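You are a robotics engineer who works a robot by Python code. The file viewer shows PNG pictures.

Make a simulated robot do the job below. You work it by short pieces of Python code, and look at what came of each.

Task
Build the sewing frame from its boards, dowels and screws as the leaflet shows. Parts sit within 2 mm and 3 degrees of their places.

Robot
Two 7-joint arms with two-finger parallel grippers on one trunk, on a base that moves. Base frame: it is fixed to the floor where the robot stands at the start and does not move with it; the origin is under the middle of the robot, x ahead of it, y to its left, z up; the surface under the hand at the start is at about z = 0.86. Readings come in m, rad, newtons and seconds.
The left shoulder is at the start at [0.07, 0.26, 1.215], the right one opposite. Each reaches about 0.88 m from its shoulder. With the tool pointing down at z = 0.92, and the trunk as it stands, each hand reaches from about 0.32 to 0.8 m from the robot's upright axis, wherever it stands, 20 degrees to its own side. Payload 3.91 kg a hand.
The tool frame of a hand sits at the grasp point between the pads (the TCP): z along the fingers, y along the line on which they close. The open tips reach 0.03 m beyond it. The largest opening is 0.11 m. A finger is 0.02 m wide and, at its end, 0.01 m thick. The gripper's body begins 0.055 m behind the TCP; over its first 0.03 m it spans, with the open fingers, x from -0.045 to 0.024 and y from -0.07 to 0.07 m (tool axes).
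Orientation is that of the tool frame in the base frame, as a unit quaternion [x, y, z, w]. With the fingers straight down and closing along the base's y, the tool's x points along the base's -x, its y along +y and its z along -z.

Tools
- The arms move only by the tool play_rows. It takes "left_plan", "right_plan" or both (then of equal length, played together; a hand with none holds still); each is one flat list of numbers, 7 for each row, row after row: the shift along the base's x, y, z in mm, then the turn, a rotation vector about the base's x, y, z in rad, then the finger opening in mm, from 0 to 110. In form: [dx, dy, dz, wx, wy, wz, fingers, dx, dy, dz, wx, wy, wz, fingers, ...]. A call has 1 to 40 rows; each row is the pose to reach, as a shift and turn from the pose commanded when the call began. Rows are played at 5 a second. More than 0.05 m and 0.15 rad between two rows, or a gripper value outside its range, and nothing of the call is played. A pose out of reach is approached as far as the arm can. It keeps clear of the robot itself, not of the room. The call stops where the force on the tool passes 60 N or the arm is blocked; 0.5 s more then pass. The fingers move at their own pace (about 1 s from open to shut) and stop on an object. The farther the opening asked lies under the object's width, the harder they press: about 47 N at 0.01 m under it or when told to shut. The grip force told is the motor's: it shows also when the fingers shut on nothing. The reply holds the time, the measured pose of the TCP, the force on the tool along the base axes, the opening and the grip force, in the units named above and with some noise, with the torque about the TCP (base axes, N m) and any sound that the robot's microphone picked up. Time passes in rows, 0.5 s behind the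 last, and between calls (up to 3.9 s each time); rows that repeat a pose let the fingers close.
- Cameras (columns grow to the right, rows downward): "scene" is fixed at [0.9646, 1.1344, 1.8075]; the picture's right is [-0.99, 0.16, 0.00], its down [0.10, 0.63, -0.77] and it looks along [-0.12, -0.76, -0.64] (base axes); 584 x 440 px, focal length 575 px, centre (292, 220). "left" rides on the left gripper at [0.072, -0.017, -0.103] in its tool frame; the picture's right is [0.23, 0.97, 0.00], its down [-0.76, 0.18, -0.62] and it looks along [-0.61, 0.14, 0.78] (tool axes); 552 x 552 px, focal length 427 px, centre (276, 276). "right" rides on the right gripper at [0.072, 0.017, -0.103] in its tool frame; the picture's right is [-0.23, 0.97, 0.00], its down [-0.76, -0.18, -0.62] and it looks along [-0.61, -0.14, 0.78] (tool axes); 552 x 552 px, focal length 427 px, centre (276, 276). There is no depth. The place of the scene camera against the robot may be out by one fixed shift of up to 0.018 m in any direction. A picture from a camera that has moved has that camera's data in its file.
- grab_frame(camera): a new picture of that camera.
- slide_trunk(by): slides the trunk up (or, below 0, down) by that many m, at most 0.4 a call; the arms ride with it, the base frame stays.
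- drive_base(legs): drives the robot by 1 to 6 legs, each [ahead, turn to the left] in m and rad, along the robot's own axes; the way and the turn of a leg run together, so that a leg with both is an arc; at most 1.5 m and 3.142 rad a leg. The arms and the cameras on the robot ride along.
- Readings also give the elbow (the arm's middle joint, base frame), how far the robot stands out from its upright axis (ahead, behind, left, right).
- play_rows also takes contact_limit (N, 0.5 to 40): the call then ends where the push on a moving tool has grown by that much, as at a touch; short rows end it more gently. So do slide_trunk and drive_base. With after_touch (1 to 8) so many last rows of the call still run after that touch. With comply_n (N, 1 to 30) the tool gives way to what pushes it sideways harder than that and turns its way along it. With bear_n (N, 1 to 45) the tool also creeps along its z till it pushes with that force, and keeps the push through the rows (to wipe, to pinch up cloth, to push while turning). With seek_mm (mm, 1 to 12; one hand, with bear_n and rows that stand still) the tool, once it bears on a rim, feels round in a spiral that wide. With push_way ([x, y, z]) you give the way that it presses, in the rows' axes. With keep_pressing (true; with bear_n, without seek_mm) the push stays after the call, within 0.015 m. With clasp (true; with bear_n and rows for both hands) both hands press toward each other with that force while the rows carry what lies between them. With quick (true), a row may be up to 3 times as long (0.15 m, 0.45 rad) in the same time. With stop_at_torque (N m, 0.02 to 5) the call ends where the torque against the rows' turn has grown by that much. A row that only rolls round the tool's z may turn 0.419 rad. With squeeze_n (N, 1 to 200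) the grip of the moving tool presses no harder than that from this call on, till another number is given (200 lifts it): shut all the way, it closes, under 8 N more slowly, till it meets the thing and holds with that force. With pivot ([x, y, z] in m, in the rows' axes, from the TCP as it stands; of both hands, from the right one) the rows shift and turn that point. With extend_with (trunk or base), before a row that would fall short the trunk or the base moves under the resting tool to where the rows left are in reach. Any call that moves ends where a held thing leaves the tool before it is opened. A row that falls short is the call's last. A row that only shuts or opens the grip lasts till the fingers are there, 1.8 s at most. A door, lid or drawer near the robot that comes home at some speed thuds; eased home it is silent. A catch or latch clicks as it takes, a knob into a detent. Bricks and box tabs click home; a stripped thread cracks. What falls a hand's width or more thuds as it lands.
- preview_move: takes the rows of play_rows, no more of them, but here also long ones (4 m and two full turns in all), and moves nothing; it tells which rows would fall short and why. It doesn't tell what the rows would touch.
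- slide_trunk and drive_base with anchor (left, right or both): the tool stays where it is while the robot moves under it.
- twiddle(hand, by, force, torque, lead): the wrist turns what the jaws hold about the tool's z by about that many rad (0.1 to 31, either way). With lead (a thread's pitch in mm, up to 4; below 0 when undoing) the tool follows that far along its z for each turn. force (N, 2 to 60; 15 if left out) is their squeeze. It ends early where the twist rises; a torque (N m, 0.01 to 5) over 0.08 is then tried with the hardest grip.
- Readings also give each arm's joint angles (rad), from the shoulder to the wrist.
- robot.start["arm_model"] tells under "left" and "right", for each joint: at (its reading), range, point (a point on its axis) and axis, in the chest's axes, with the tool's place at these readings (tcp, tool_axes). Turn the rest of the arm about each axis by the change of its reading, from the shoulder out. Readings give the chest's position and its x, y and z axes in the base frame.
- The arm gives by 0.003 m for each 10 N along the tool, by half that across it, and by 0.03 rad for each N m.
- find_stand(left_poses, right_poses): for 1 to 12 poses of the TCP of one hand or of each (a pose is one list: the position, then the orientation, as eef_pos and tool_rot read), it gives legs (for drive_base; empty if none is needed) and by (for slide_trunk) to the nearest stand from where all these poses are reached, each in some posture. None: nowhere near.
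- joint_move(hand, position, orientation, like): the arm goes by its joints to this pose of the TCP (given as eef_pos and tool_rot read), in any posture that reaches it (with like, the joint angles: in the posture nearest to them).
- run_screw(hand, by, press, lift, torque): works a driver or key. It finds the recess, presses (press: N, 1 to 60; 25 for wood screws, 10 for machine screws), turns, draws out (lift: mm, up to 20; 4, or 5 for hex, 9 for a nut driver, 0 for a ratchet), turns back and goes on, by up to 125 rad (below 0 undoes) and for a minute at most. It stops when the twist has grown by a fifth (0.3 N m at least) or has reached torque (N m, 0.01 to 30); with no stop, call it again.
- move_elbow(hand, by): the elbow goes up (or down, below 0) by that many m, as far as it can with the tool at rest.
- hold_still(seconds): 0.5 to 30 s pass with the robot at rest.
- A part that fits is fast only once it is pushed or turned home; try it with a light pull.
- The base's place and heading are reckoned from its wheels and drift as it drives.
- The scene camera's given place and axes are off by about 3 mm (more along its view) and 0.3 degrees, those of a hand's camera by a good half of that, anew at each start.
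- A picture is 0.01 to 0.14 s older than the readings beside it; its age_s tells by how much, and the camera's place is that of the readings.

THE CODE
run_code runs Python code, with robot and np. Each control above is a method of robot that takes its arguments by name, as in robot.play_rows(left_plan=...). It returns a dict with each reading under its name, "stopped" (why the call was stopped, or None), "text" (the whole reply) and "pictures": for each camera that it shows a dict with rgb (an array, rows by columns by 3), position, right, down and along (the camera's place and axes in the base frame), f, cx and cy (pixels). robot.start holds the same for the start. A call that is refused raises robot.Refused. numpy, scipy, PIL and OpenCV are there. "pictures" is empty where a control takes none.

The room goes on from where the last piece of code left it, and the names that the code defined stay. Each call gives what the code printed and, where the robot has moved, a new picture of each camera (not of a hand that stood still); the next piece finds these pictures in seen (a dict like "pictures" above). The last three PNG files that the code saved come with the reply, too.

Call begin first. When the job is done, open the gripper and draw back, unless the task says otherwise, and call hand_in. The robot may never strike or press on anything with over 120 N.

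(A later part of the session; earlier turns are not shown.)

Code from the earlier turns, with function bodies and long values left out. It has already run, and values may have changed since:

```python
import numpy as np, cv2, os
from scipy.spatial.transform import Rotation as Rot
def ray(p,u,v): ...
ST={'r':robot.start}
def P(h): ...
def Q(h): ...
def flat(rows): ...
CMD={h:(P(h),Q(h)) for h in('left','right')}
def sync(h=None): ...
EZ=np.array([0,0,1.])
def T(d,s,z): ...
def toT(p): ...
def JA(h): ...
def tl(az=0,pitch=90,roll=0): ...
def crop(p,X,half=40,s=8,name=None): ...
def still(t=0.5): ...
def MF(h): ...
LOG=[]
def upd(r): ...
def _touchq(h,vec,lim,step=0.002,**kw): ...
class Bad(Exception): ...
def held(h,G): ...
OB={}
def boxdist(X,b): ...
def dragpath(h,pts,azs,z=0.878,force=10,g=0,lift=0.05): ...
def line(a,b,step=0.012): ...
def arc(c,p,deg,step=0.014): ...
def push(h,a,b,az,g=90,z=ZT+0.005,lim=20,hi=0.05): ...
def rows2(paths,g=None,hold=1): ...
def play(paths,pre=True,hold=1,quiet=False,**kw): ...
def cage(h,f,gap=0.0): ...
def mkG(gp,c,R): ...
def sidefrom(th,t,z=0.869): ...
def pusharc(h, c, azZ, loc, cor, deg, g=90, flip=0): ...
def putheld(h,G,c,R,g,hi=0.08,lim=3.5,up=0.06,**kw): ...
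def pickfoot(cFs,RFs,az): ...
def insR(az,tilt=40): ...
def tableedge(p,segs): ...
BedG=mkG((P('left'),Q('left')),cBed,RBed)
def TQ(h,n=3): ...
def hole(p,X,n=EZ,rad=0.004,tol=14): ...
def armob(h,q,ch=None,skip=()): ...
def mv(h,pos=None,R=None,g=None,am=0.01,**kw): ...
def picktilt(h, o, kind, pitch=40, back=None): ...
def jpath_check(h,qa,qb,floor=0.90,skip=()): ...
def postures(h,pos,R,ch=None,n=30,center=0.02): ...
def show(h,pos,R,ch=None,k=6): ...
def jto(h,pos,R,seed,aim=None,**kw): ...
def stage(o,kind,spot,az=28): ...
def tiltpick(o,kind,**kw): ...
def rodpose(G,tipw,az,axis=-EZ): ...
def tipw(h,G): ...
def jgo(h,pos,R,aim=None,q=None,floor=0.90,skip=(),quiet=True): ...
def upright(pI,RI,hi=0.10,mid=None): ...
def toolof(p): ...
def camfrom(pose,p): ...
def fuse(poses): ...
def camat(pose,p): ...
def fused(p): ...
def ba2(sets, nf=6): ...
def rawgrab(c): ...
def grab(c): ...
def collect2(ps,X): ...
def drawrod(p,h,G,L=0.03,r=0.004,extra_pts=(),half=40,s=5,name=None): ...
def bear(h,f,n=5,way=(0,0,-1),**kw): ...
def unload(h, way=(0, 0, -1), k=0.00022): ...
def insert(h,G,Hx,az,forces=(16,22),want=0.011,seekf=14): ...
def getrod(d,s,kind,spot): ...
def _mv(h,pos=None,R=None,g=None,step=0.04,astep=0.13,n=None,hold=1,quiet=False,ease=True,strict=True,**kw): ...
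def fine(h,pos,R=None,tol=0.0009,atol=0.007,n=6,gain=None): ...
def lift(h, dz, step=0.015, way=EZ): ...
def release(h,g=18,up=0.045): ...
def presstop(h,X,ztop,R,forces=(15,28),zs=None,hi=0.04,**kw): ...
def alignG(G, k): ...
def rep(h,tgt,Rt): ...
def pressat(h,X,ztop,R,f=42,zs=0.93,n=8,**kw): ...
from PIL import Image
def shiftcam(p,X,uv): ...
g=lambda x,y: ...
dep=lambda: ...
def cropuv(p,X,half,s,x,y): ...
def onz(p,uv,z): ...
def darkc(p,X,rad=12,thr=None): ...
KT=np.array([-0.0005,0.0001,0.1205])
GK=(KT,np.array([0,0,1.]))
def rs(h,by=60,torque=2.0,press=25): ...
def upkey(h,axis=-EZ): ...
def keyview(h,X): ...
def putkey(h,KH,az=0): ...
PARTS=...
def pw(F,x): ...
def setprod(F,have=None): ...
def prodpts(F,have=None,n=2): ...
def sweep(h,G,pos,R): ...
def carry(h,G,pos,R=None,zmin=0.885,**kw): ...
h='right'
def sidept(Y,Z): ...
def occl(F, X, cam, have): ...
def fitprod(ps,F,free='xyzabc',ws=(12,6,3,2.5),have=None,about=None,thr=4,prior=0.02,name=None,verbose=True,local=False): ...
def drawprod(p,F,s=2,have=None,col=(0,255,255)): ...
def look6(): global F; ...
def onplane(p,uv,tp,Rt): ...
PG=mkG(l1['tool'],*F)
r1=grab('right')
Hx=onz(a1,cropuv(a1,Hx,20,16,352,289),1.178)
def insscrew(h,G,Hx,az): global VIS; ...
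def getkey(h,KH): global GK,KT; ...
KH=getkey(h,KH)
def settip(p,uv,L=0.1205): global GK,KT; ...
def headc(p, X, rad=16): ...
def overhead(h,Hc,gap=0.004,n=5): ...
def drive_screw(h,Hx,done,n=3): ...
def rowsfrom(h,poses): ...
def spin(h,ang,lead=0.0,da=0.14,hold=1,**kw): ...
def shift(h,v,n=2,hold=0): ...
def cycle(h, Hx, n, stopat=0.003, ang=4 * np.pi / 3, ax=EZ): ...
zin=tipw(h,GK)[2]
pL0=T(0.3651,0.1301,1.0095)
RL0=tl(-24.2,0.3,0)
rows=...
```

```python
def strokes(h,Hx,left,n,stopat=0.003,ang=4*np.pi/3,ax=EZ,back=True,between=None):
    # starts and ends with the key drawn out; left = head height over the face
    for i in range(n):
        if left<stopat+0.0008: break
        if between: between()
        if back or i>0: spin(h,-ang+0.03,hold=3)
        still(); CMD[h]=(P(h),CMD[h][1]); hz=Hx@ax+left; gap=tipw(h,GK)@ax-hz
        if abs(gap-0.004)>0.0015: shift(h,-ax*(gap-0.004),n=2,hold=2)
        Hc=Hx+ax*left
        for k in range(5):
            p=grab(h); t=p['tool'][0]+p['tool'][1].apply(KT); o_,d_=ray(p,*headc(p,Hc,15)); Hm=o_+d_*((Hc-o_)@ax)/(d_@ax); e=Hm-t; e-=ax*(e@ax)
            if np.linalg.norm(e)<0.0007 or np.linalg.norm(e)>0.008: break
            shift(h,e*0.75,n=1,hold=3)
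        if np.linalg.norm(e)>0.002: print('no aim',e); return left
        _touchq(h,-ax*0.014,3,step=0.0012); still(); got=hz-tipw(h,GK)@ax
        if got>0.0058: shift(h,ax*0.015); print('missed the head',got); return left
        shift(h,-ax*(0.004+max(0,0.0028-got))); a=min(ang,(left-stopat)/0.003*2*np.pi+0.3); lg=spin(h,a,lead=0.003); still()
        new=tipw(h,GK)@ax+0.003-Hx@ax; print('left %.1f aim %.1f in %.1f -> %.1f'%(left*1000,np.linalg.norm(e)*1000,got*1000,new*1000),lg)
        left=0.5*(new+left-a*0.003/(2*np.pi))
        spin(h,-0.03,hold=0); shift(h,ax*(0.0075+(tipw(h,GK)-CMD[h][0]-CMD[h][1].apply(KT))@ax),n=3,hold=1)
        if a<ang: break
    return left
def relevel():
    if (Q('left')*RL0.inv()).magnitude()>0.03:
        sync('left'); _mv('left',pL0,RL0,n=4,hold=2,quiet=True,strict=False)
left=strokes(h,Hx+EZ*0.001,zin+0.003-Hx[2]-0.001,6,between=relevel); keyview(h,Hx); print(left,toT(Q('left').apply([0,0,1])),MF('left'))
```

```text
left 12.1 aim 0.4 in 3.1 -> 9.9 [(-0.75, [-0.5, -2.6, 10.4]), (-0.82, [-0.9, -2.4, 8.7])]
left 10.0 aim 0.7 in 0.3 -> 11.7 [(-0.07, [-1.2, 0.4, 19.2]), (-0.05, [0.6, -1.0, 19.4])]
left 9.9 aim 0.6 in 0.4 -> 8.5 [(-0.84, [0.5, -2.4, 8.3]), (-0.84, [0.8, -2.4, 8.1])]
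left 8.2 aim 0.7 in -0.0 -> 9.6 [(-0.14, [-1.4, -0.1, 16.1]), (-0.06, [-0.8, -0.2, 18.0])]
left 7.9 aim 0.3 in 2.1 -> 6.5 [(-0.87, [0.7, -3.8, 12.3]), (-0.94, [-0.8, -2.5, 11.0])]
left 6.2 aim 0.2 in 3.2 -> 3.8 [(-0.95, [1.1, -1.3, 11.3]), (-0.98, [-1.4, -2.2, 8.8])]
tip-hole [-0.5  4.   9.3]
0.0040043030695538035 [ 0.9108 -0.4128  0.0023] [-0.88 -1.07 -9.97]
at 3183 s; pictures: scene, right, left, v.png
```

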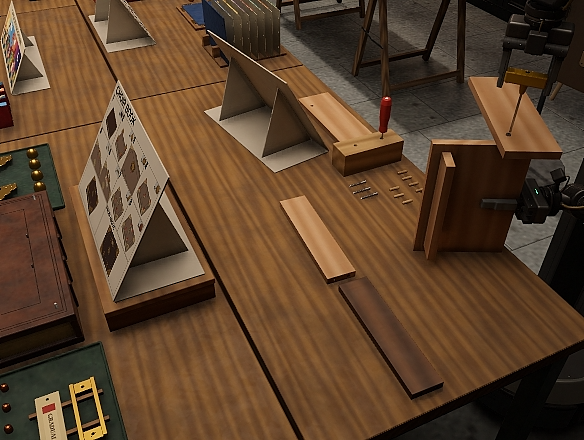

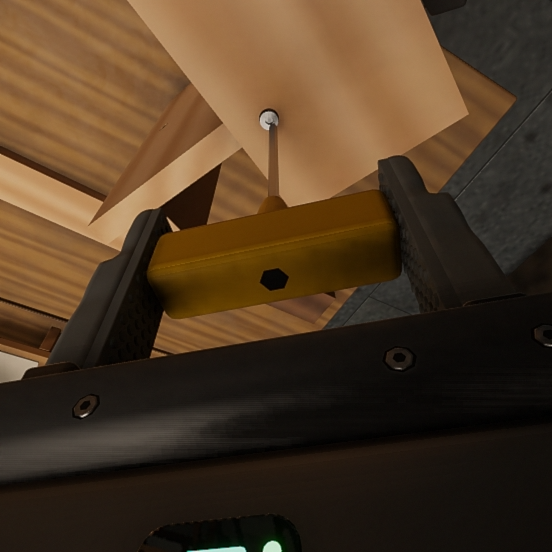

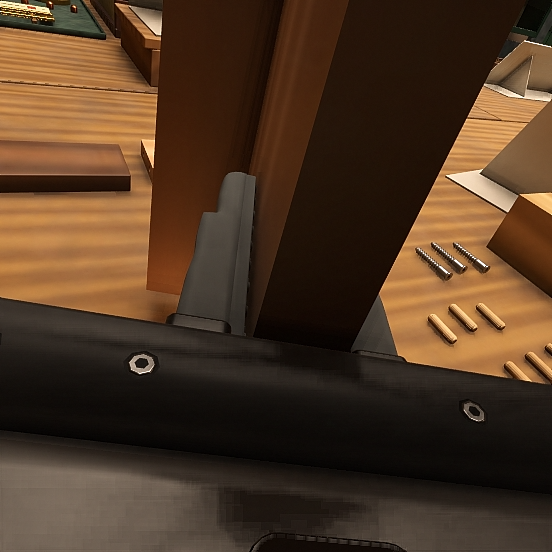

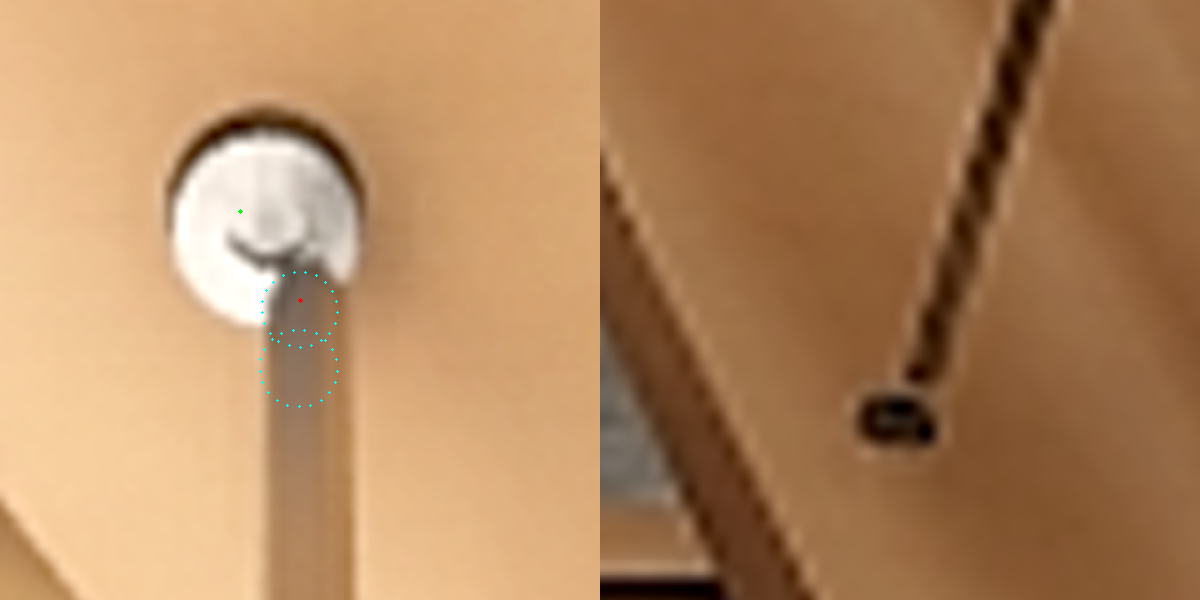

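```python
def engage(h,Hx,left,ax=EZ,back=0):
    if back: spin(h,-back,hold=3)
    for tr in range(4):
        still(); CMD[h]=(P(h),CMD[h][1]); hz=Hx@ax+left; gap=tipw(h,GK)@ax-hz
        if abs(gap-0.004)>0.0015: shift(h,-ax*(gap-0.004),n=2,hold=2)
        Hc=Hx+ax*left
        for k in range(6):
            p=grab(h); t=p['tool'][0]+p['tool'][1].apply(KT); o_,d_=ray(p,*headc(p,Hc,15)); Hm=o_+d_*((Hc-o_)@ax)/(d_@ax); e=Hm-t; e-=ax*(e@ax)
            if np.linalg.norm(e)<0.0005 or np.linalg.norm(e)>0.008: break
            shift(h,e*0.7,n=1,hold=3)
        _touchq(h,-ax*0.012,3.5,step=0.001); still(); got=hz-tipw(h,GK)@ax; print('aim %.1f in %.1f'%(np.linalg.norm(e)*1000,got*1000))
        if 0.0017<got<0.0058: return True
        shift(h,ax*(0.004+max(got,0)),hold=1); spin(h,0.2 if tr%2==0 else -0.1,hold=2)
    return False
ok=engage(h,Hx+EZ*0.001,0.0037,back=4*np.pi/3-0.03); relevel()
r=rs(h,by=15); keyview(h,Hx)
```

```text
aim 0.3 in 1.5
aim 0.2 in 0.6
aim 0.2 in 0.6
aim 0.5 in -0.0
['turned: 0.0', 'stopped: the bit has found no recess'] stopped: the bit has found no recess | adv 2.3 z [ 0.038 -0.014 -0.999] F [-0.2, 0.5, -0.4] T [0.02, -0.04, 0.02] J [ 2.42 -0.07 -2.04  1.49 -1.14  0.85  0.21]
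tip-hole [-4.1 -4.1  5.1]
at 3284 s; pictures: scene, right, left, v.png
```

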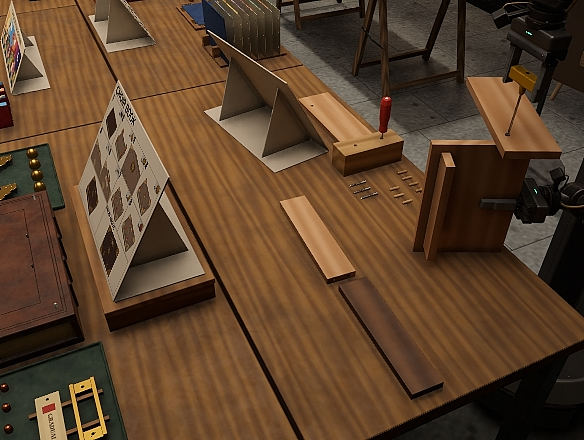

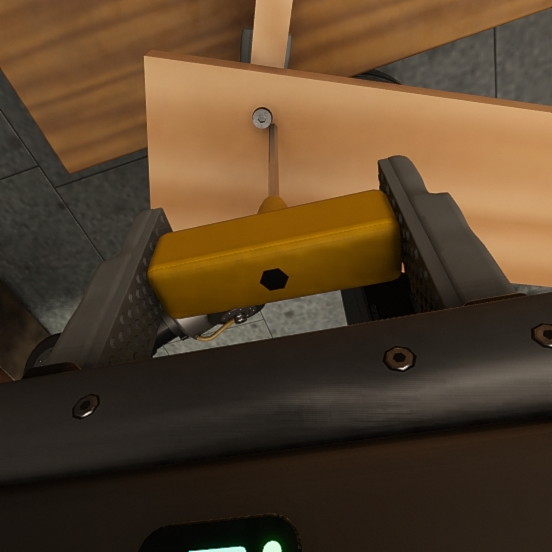

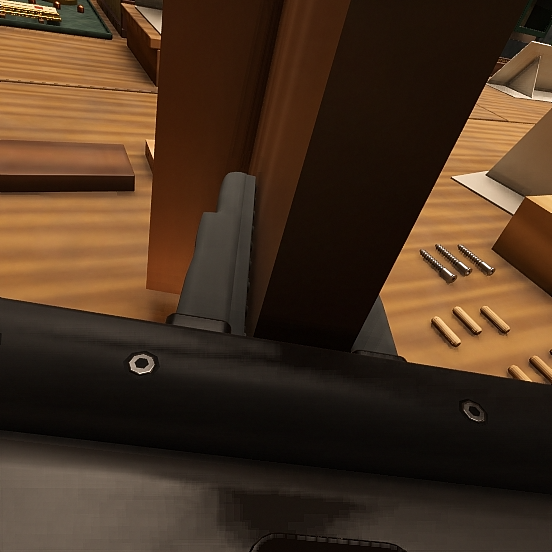

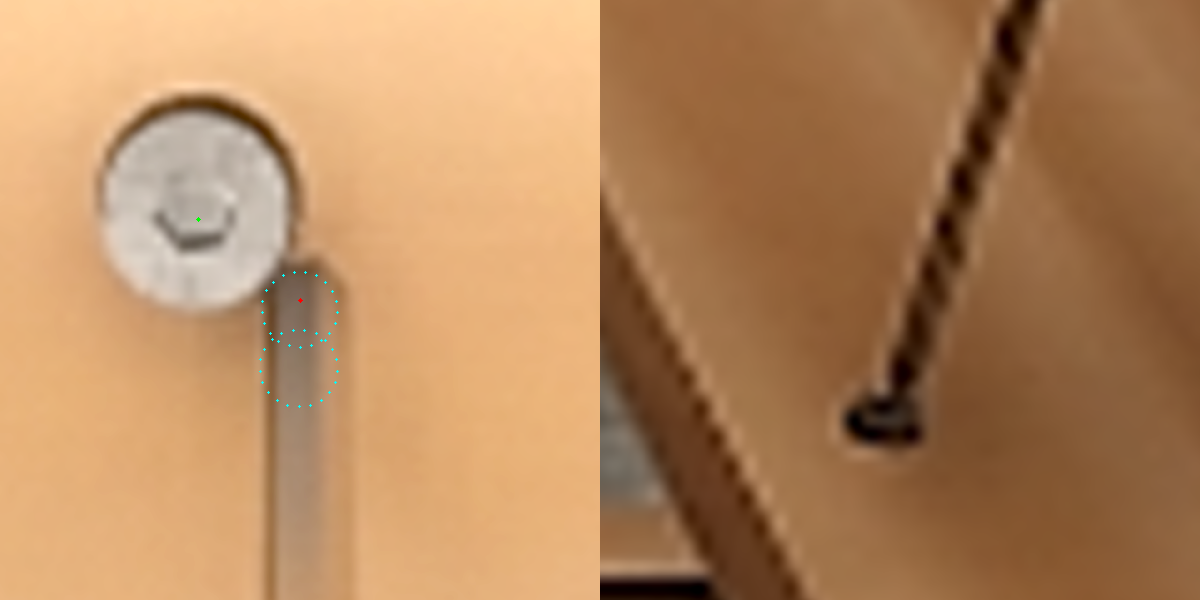

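```python
p=grab(h); settip(p,cropuv(p,p['tool'][0]+p['tool'][1].apply(KT),30,10,309,288))
shift(h,EZ*0.007,hold=1); upkey(h); spin(h,-1.5,hold=2); still()
p=grab(h); Hm=onz(p,headc(p,Hx+EZ*0.004,25),Hx[2]+0.004); print(toT(Hm-Hx)*1000); Hx=np.r_[Hm[:2],Hx[2]]
shift(h,np.r_[(Hx-tipw(h,GK))[:2],0],hold=3)
ok=engage(h,Hx+EZ*0.001,0.0037); keyview(h,Hx); print(JA(h))
```

```text
KT [ -2.1  -0.3 120.5]
[1.8115 0.4396 4.    ]
aim 0.4 in 2.1
tip-hole [ 1.  -0.5  2.6]
[ 2.503 -0.133 -2.281  1.475 -0.778  0.997 -1.152]
at 3305 s; pictures: scene, right, left, v.png
```

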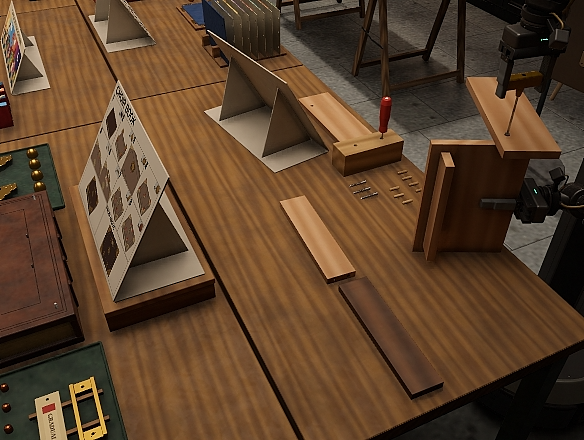

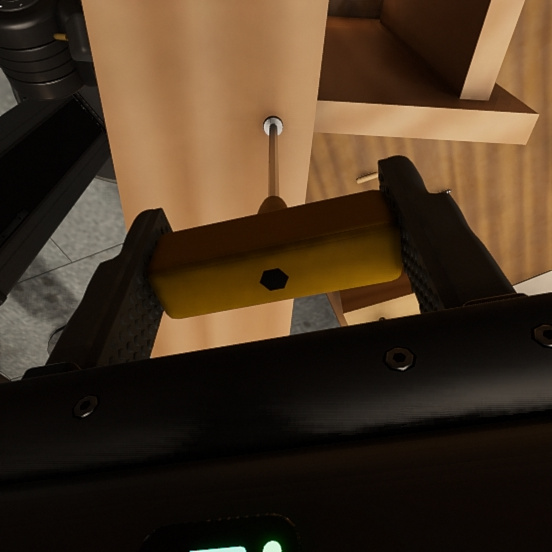

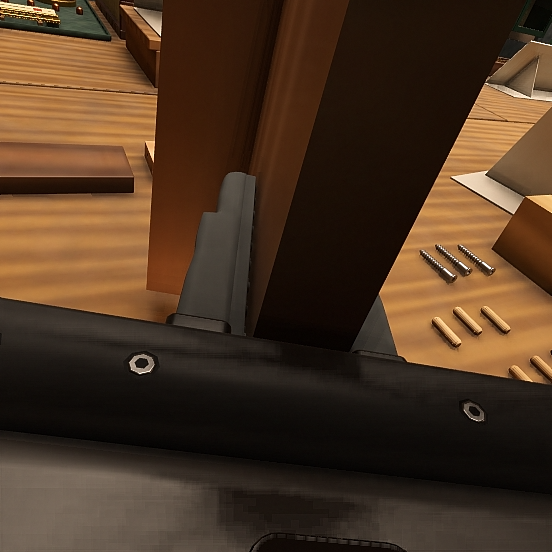

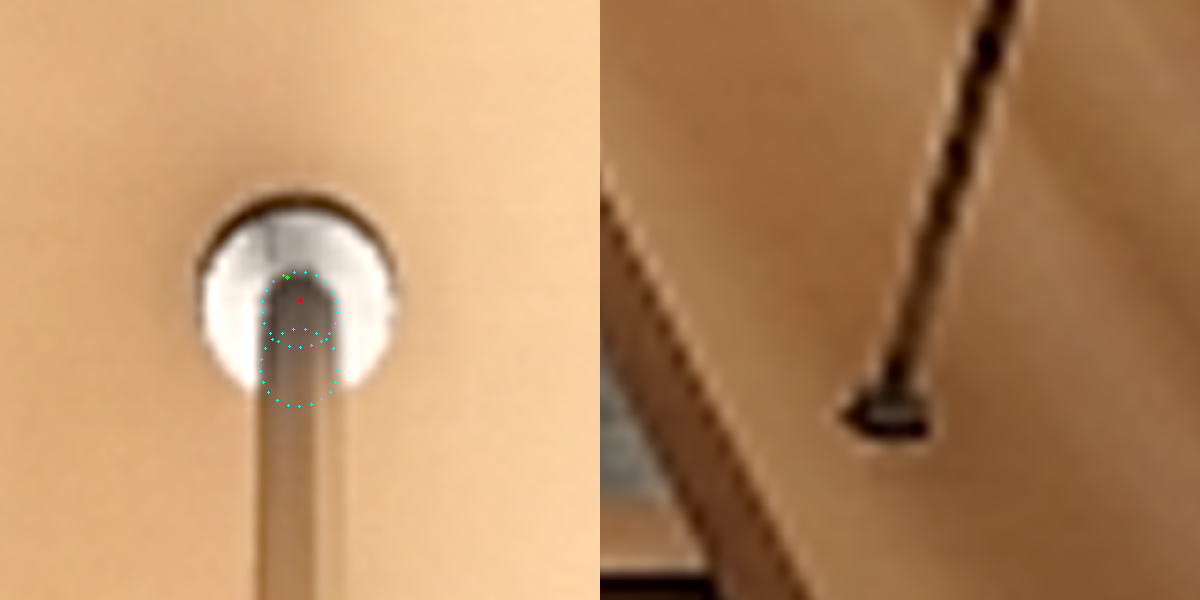

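```python
def finish(h,Hx,ax=EZ,maxa=3.6,step=0.3,rise=0.42,base=None):
    tq=[]; a=0
    while a<maxa:
        st=step if (not tq or base is None or tq[-1]<base+0.12) else 0.1
        lg=spin(h,st,lead=0.003,hold=1,da=0.1); a+=st; tq.append(-lg[-1][0])
        if base is None and len(tq)>=3 and min(tq[-2:])>0.5: base=float(np.mean(tq[-2:]))
        if (base is not None and tq[-1]>base+rise) or tq[-1]>1.7: print('seated',tq,'tip %.1f'%((tipw(h,GK)-Hx)@ax*1000)); return True,base
    print(tq,'tip %.1f'%((tipw(h,GK)-Hx)@ax*1000)); return False,base
shift(h,-EZ*0.005); ok,base=finish(h,Hx); keyview(h,Hx); print(JA(h),MF(h))
```

```text
[-0.75, 0.74, 1.02, 1.01, 1.02, 1.03, 0.98, 1.02, 0.99, 1.01, 1.03, 0.98, 1.05, 1.01, 1.02, 1.0, 1.03, 1.02, 1.02, 1.01, 1.01, 1.01, 1.03, 1.0] tip -1.3
tip-hole [-0.9 -1.8 -1.3]
[ 2.361 -0.082 -2.016  1.414 -1.218  0.859  2.196] [ 0.06 -3.27  7.49]
at 3325 s; pictures: scene, right, left, v.png
```

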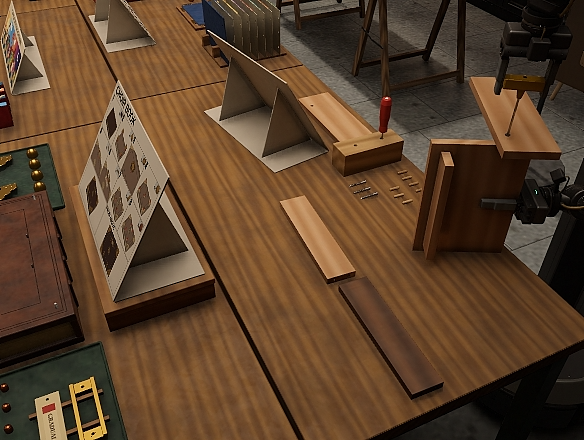

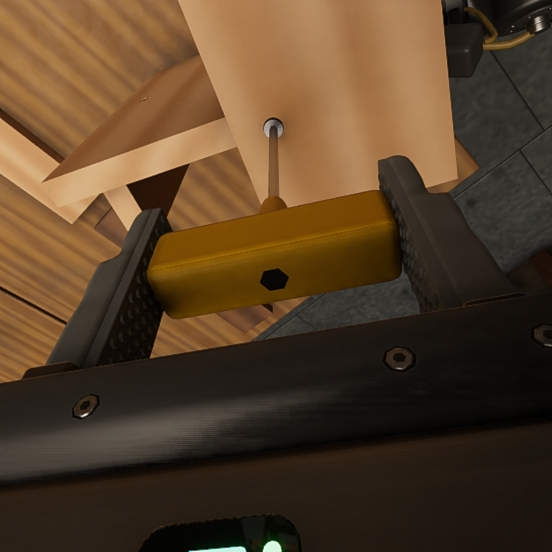

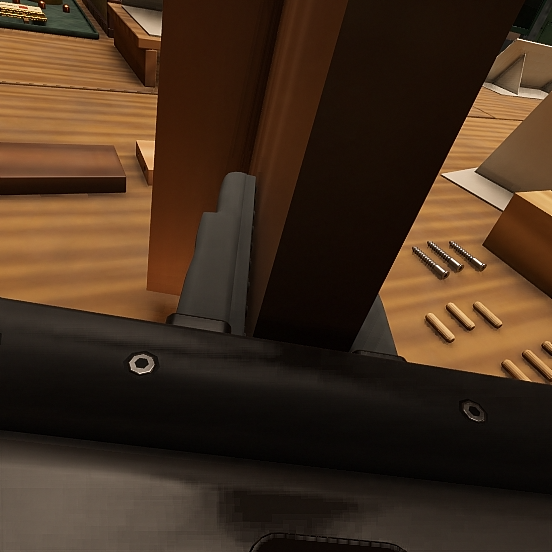

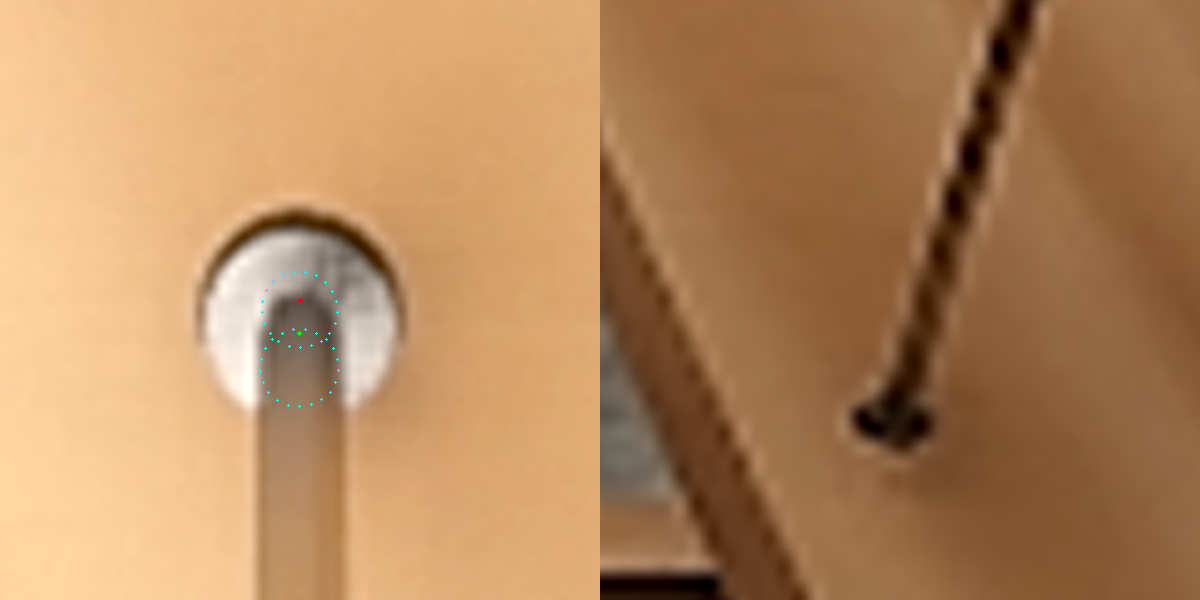

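```python
def drawout(h,ax=EZ): spin(h,-0.04,hold=0); still(); shift(h,ax*(0.0075+(tipw(h,GK)-CMD[h][0]-CMD[h][1].apply(KT))@ax),n=3,hold=1)
drawout(h); relevel()
ok=engage(h,Hx,0.0018,back=4*np.pi/3-0.04)
shift(h,-EZ*0.005); ok,base=finish(h,Hx,base=1.02,maxa=4.2,step=0.25); keyview(h,Hx); print(JA(h),MF(h))
```

```text
aim 0.1 in -0.7
aim 0.5 in -1.8
aim 0.3 in -2.2
aim 0.2 in -2.1
[0.06, 0.04, 0.02, 1.02, 0.61, 1.03, 1.03, 1.05, 1.06, 1.06, 1.02, 1.04, 1.05, 1.07, 1.07, 1.05, 1.06] tip -0.5
tip-hole [-2.8 -7.1 -0.5]
[ 2.353 -0.045 -1.977  1.447 -1.241  0.831  2.461] [-1.17 -1.76  1.88]
at 3392 s; pictures: scene, right, left, v.png
```

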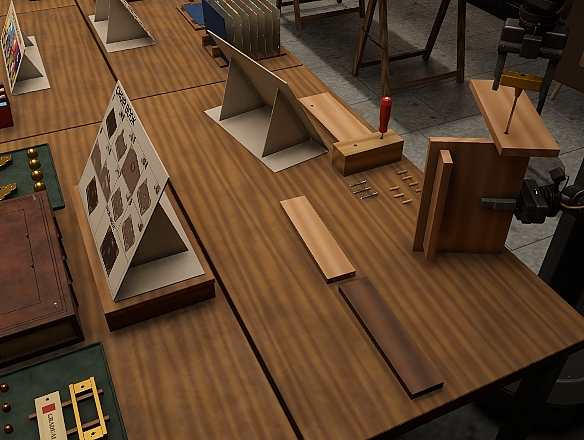

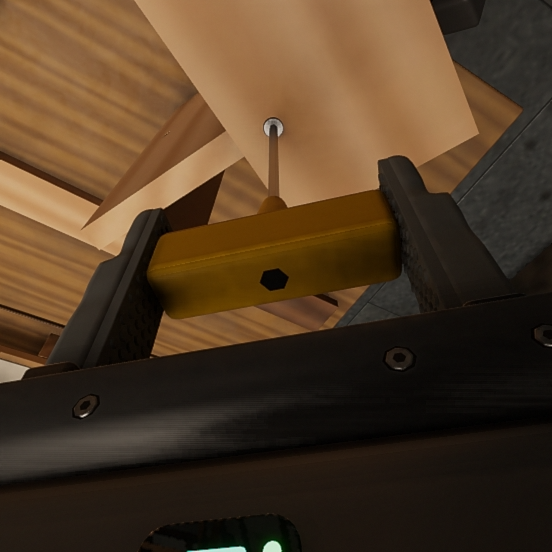

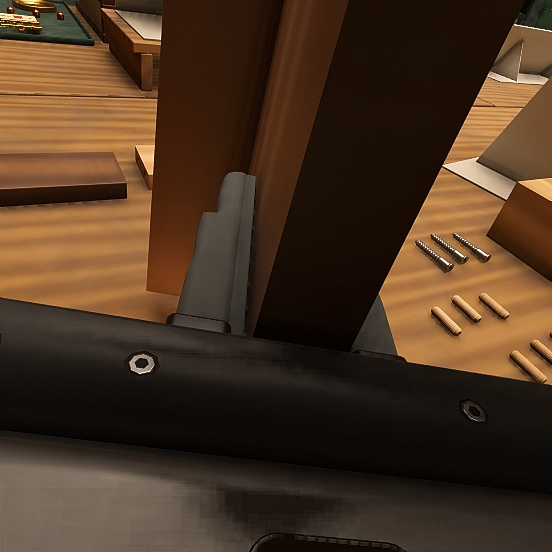

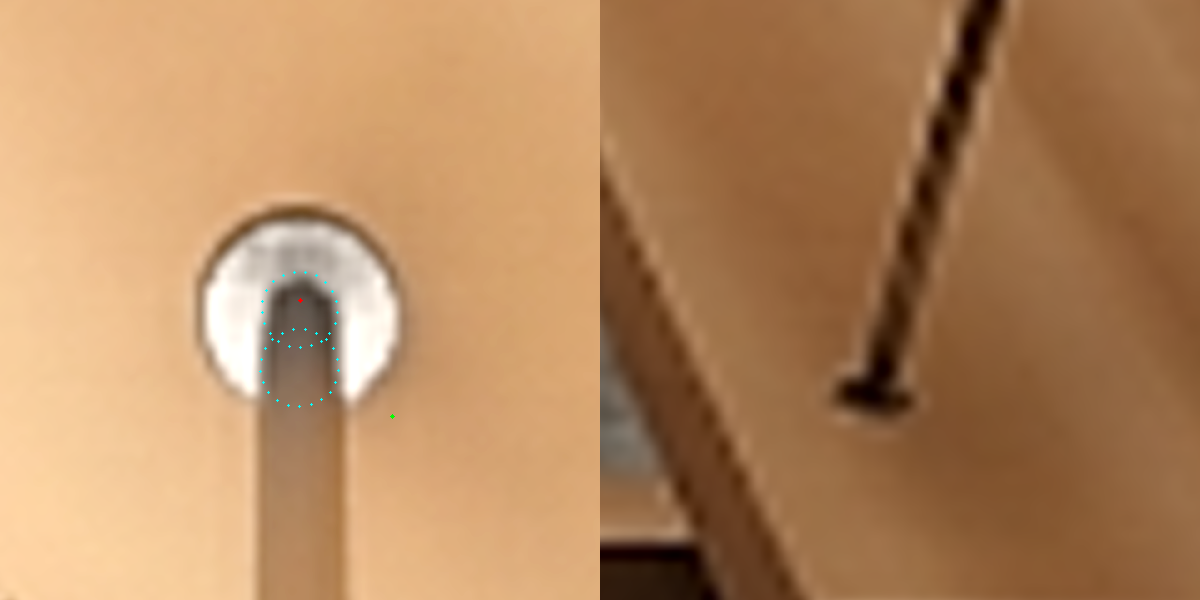

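```python
drawout(h); shift(h,EZ*0.004); print(toT(P('left')),np.degrees(toT((Q('left')*RL0.inv()).as_rotvec())))
sync('left'); _mv('left',pL0,RL0,n=4,hold=3,quiet=True,strict=False); still(); print(toT(P('left')),np.degrees(toT((Q('left')*RL0.inv()).as_rotvec())),MF('left'))
spin(h,-(4*np.pi/3-0.04),hold=2); still()
p=grab(h); Hm=onz(p,headc(p,Hx,25),Hx[2]+0.002); print(toT(Hm-Hx)*1000); Hx=np.r_[Hm[:2],Hx[2]]
shift(h,np.r_[(Hx-tipw(h,GK))[:2],0],hold=3)
ok=engage(h,Hx,0.002)
shift(h,-EZ*0.006); ok,base=finish(h,Hx,base=1.05,maxa=3.8,step=0.2); keyview(h,Hx); print(JA(h),MF(h))
```

```text
[0.3673 0.129  1.0132] [ 2.7651 -1.5805 -0.3554]
[0.3656 0.1314 1.0116] [ 0.4801 -0.7511  0.3095] [ 0.05  3.39 -2.  ]
[-2.5112  0.6587  2.    ]
aim 0.1 in 0.1
aim 0.2 in 1.1
aim 0.5 in 0.9
aim 0.5 in -0.1
seated [-0.03, 0.05, 0.01, 1.06, 1.08, 1.13, 1.54] tip -1.5
tip-hole [-0.4 -3.1 -2.8]
[ 2.356 -0.061 -2.004  1.428 -1.215  0.846 -0.133] [-1.04 -2.06  3.65]
at 3457 s; pictures: scene, right, left, v.png
```

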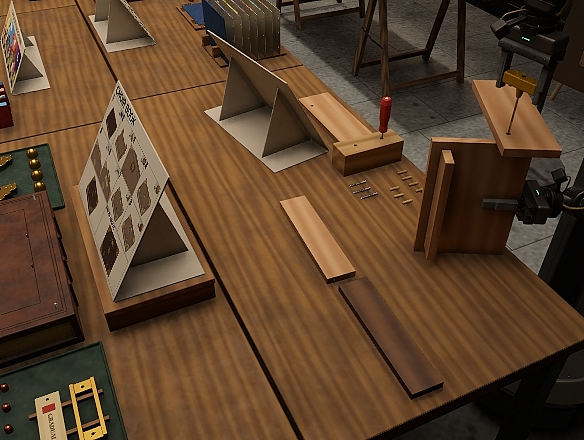

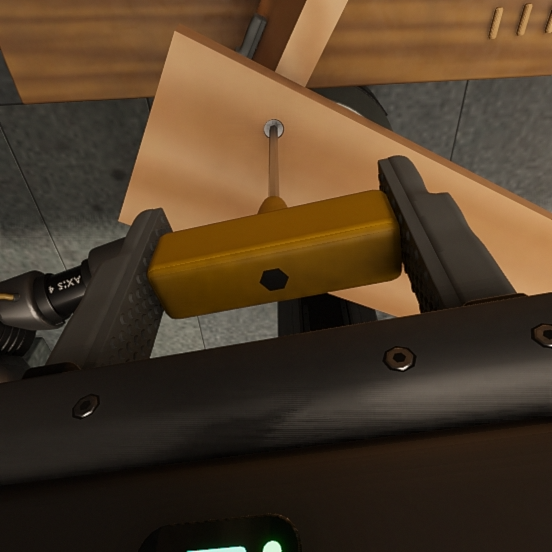

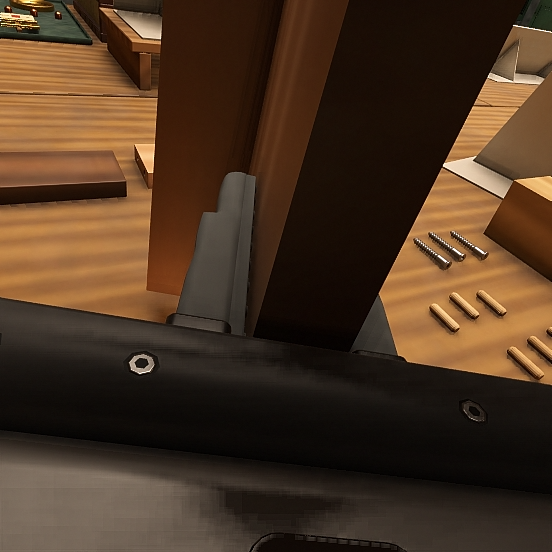

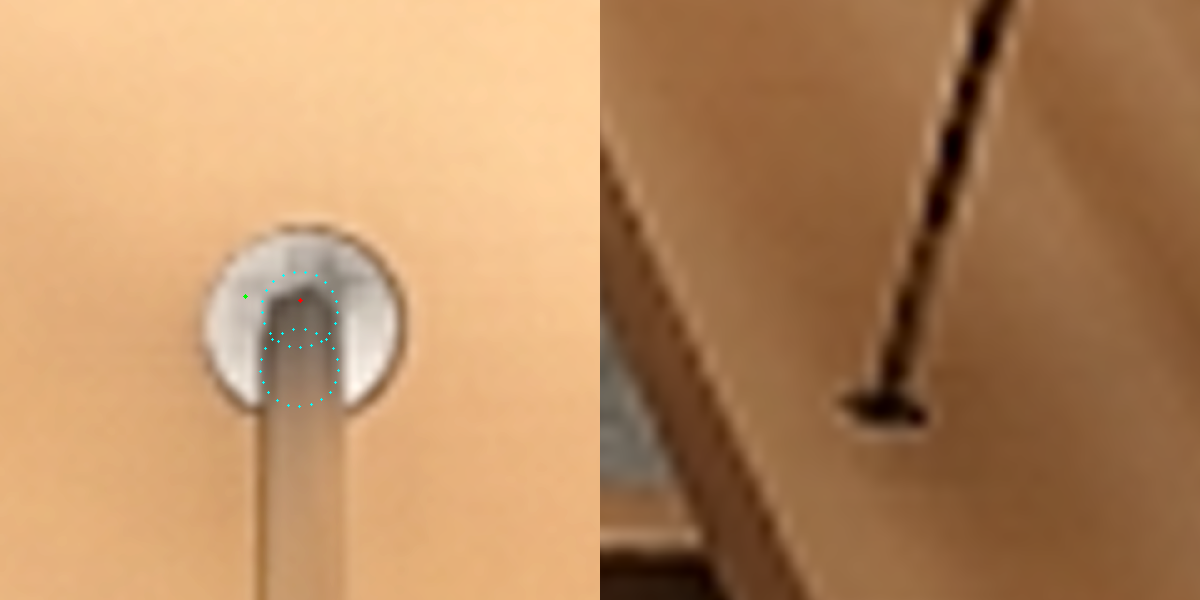

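```python
drawout(h); shift(h,EZ*0.03,n=2); sync(h); pA=grab(h)
mv(h,CMD[h][0]+EZ*0.02,tl(10,90),quiet=True); mv(h,T(0.45,-0.26,1.37),tl(5,90),quiet=True); mv(h,T(0.47,-0.29,1.17),tl(0,90),quiet=True)
KH=putkey(h,KH)
Image.fromarray(crop(pA,Hx,40,8)).save('v2.png')
```

```text
hole off [-1.6  0.5  0. ] aim [-1.6  1.   0. ]
depth 63.0 [-0.19  0.26 -0.38]
at 3483 s; pictures: scene, right, left, v.png, v2.png
```

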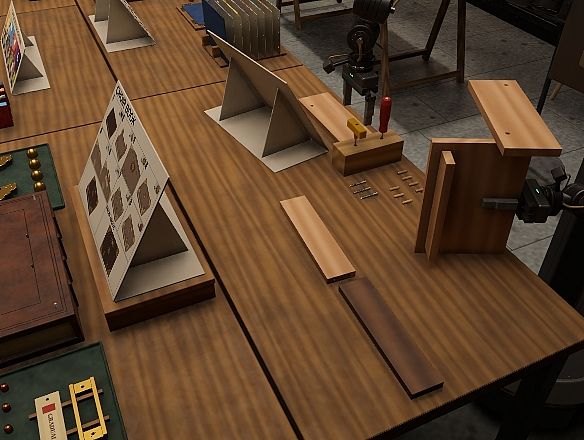

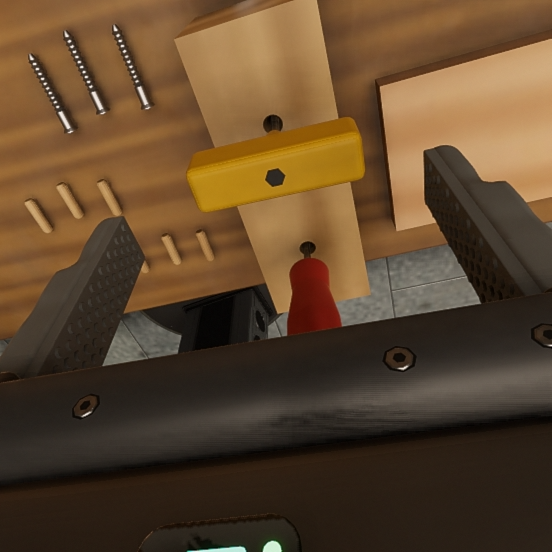

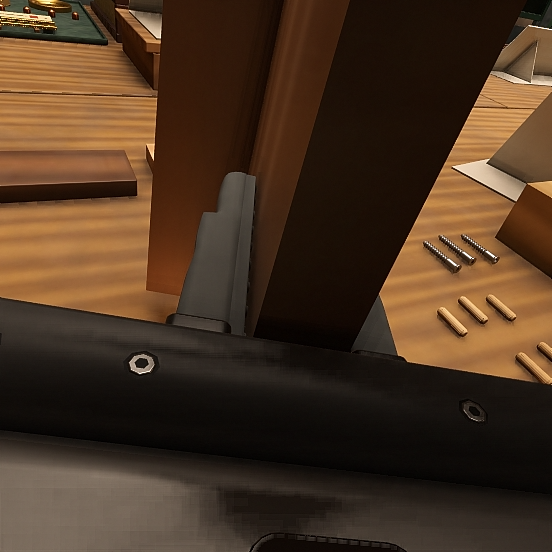

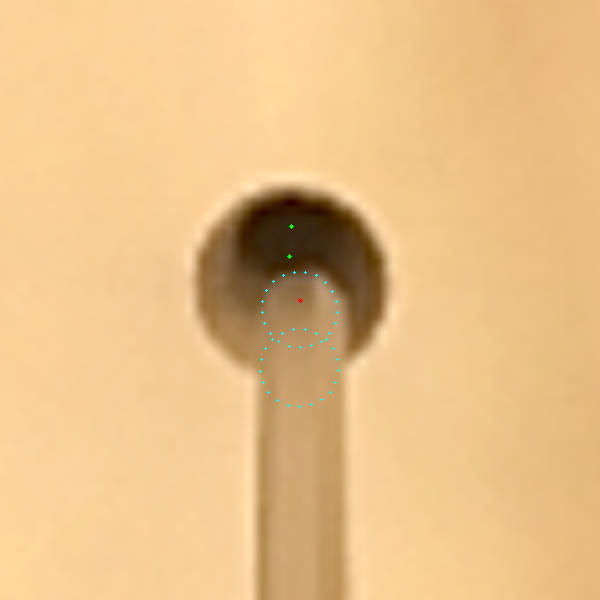

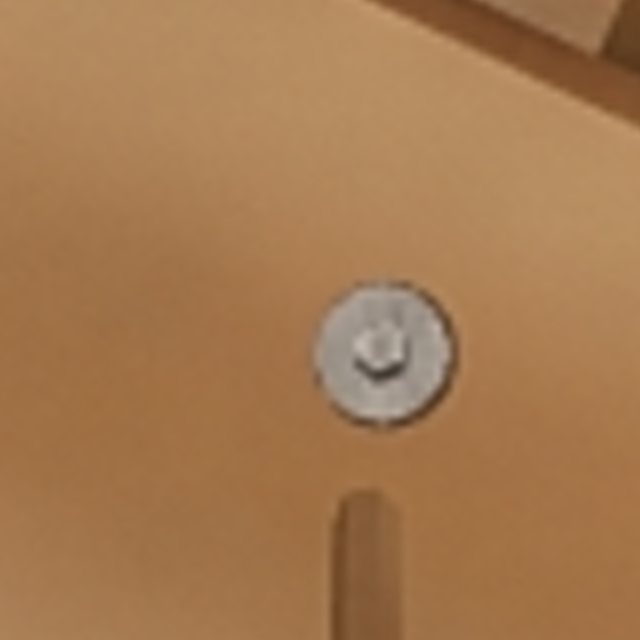

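```python
mv(h,T(0.45,-0.27,1.17),tl(0,85),quiet=True)
sync('left'); l1=grab('left'); gp=l1['tool']; F=fitprod([l1],(gp[0]+gp[1].apply(PG[0]),gp[1]*PG[1]),'xyc',ws=(10,5,3),local=True,prior=0.3,have=['bed','foot']); PG=mkG(gp,*F); setprod(F)
print(carry('left',PG,T(0.365,0.14,1.07),tl(-24,0,0),zmin=0.85,step=0.012))
print(carry('left',PG,T(0.36,0.16,1.085),tl(-15,0,-90),astep=0.06))
print(carry('left',PG,T(0.40,0.14,1.085),tl(-6,0,-179.9),astep=0.06,hold=2)); still(); print(MF('left'))
l1=grab('left'); gp=l1['tool']; F=fitprod([l1],(gp[0]+gp[1].apply(PG[0]),gp[1]*PG[1]),'xyc',ws=(10,5,3),local=True,prior=0.3,have=['bed','foot'],name='v.png'); PG=mkG(gp,*F); setprod(F)
```

```text
fit {'x': 8.6, 'y': 0.5, 'c': 1.8} n 87 med 0.92 inl 0.62
{'z0': np.float64(0.853), 'zmin': np.float64(0.856), 'z1': np.float64(0.91), 'hand': np.float64(0.169), 'arm': np.float64(0.187), 'ob': np.float64(0.19)}
{'z0': np.float64(0.91), 'zmin': np.float64(0.91), 'z1': np.float64(1.023), 'hand': np.float64(0.169), 'arm': np.float64(0.181), 'ob': np.float64(0.224)}
{'z0': np.float64(1.023), 'zmin': np.float64(0.914), 'z1': np.float64(0.925), 'hand': np.float64(0.18), 'arm': np.float64(0.263), 'ob': np.float64(0.235)}
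[  0.13  -0.09 -14.16]
fit {'x': 1.8, 'y': 0.2, 'c': 0.2} n 91 med 0.68 inl 0.64
at 3500 s; pictures: scene, right, left, v.png
```

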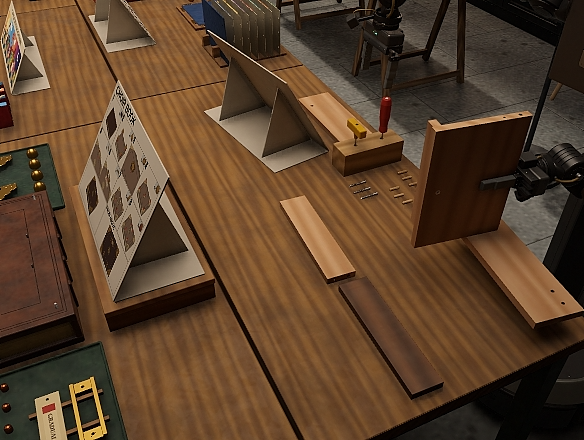

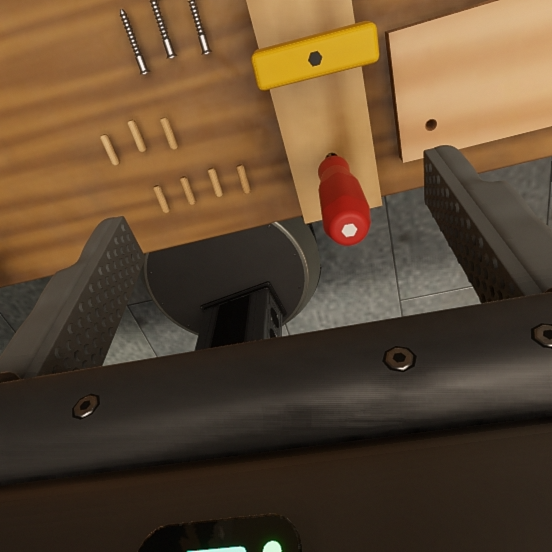

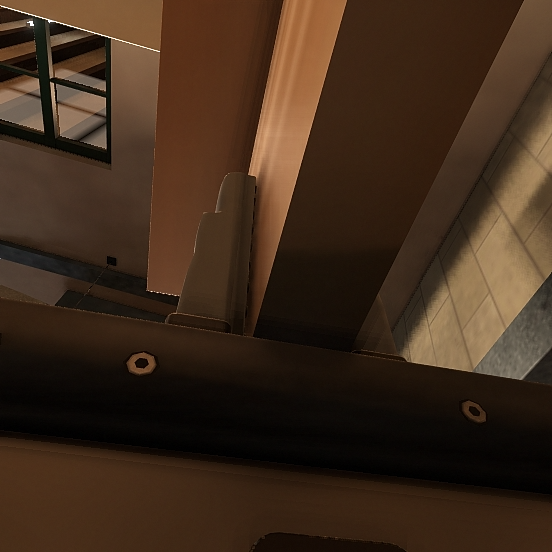

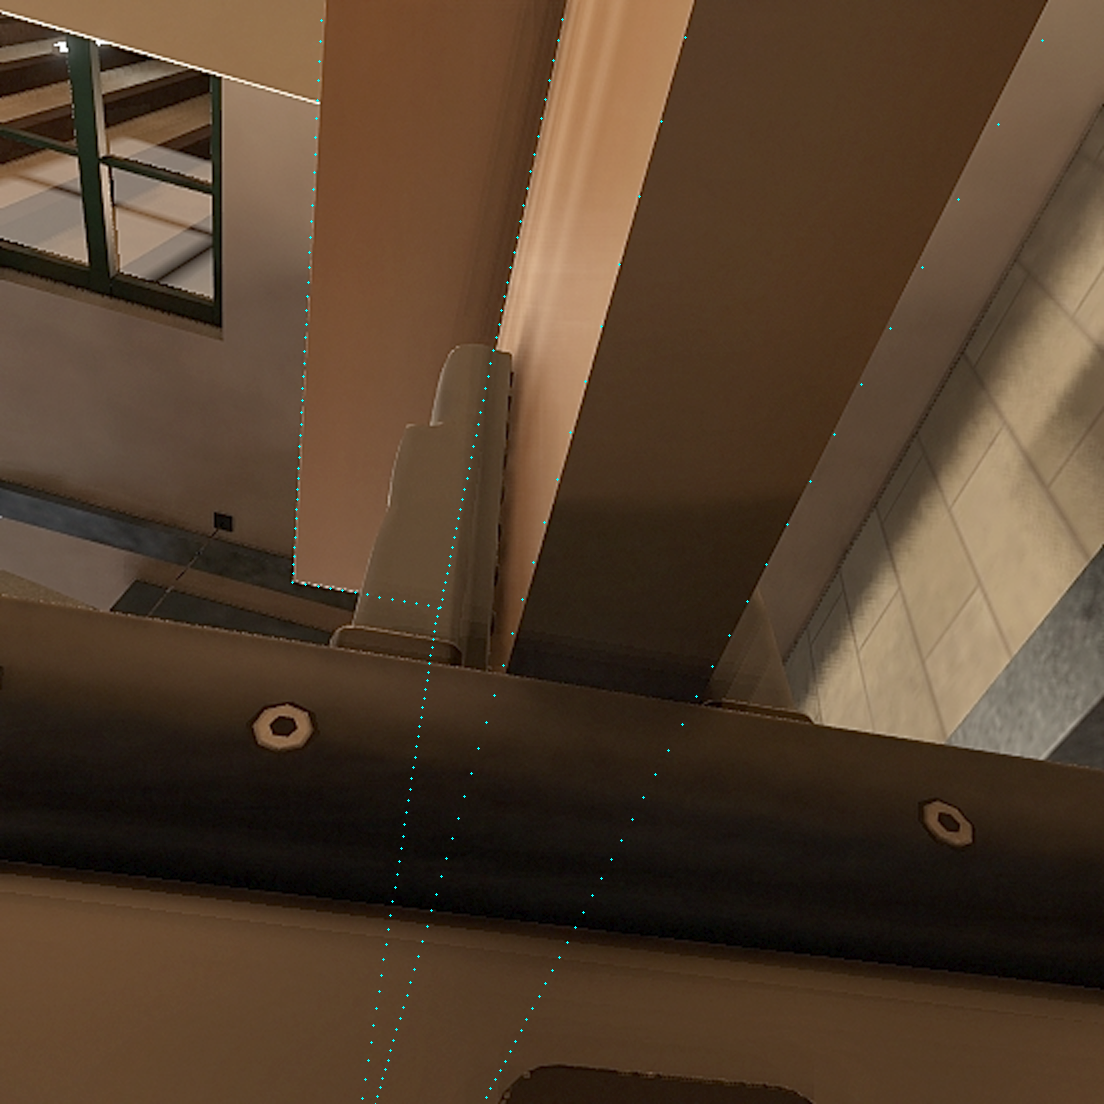

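```python
PG=(np.array([0.15,-0.061,-0.0823]),BedG[1]); print(PG[1].as_matrix().round(2))
print(carry('left',PG,T(0.58,0.06,1.075),tl(0,0,-179.9),hold=2))
mv(h,T(0.47,-0.22,1.17),tl(-50,100),quiet=True); mv(h,T(0.52,-0.20,1.15),tl(-105,122),g=105,quiet=True,hold=3)
r1=grab(h); l1=grab('left'); gp=l1['tool']
F=fitprod([r1,l1],(gp[0]+gp[1].apply(PG[0]),gp[1]*PG[1]),'xyzabc',ws=(12,8,5,3),local=True,prior=0.1,name='v.png'); PG=mkG(gp,*F); setprod(F)
print(toT(F[1].apply([1,0,0])),toT(F[1].apply([0,1,0])))
```

```text
[[-1.  0.  0.]
 [ 0.  0.  1.]
 [ 0.  1.  0.]]
Traceback (most recent call last):
  File "code217", line 2, in <module>
    print(carry('left',PG,T(0.58,0.06,1.075),tl(0,0,-179.9),hold=2))
          ~~~~~^^^^^^^^^^^^^^^^^^^^^^^^^^^^^^^^^^^^^^^^^^^^^^^^^^^^
  File "code159", line 27, in carry
    r=mv(h,pos,R,skip='all',**kw); setprod(held(h,G)); return s
  File "code99", line 17, in mv
    if e<0.01 and ac[0]<min(am,a0-0.003): raise Bad('arm near %s %.3f'%(ac[1],ac[0]))
                                          ^^^^^^^^^^^^^^^^^^^^^^^^^^^^^^^^^^^^^^^^^^^
Bad: arm near bed 0.006
at 3500 s; pictures: none, as the robot has not moved
```

```python
def carry(h,G,pos,R=None,zmin=0.885,**kw):
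    R=CMD[h][1] if R is None else R; pos=np.array(pos,float); s=sweep(h,G,pos,R)
    if s['zmin']<min(zmin,s['z0']-0.0005) or s['hand']<0.015 or s['arm']<0.015 or s['ob']<0.015: raise Bad('sweep %s'%s)
    kw.setdefault('quiet',True); kw.setdefault('step',0.025); kw.setdefault('astep',0.08)
    for k in PARTS: OB.pop(k,None)
    try: mv(h,pos,R,skip='all',**kw)
    finally: setprod(held(h,G))
    return {k:float(v) for k,v in s.items()}
print(carry('left',PG,T(0.58,0.06,1.075),tl(0,0,-179.9),hold=2))
mv(h,T(0.47,-0.22,1.17),tl(-50,100),quiet=True); mv(h,T(0.52,-0.20,1.15),tl(-105,122),g=105,quiet=True,hold=3)
r1=grab(h); l1=grab('left'); gp=l1['tool']
F=fitprod([r1,l1],(gp[0]+gp[1].apply(PG[0]),gp[1]*PG[1]),'xyzabc',ws=(12,8,5,3),local=True,prior=0.1,name='v.png'); PG=mkG(gp,*F); setprod(F)
print(toT(F[1].apply([1,0,0])),toT(F[1].apply([0,1,0])))
```

```text
{'z0': 0.916, 'zmin': 0.907, 'z1': 0.907, 'hand': 0.262, 'arm': 0.296, 'ob': 0.253}
fit {'x': 0.6, 'y': 0.1, 'z': -0.1, 'a': -0.2, 'b': 0.1, 'c': -0.3} n 274 med 0.15 inl 0.90
[-0.0024  0.0071  1.    ] [ 1.     -0.0051  0.0024]
at 3510 s; pictures: scene, right, left, v.png
```

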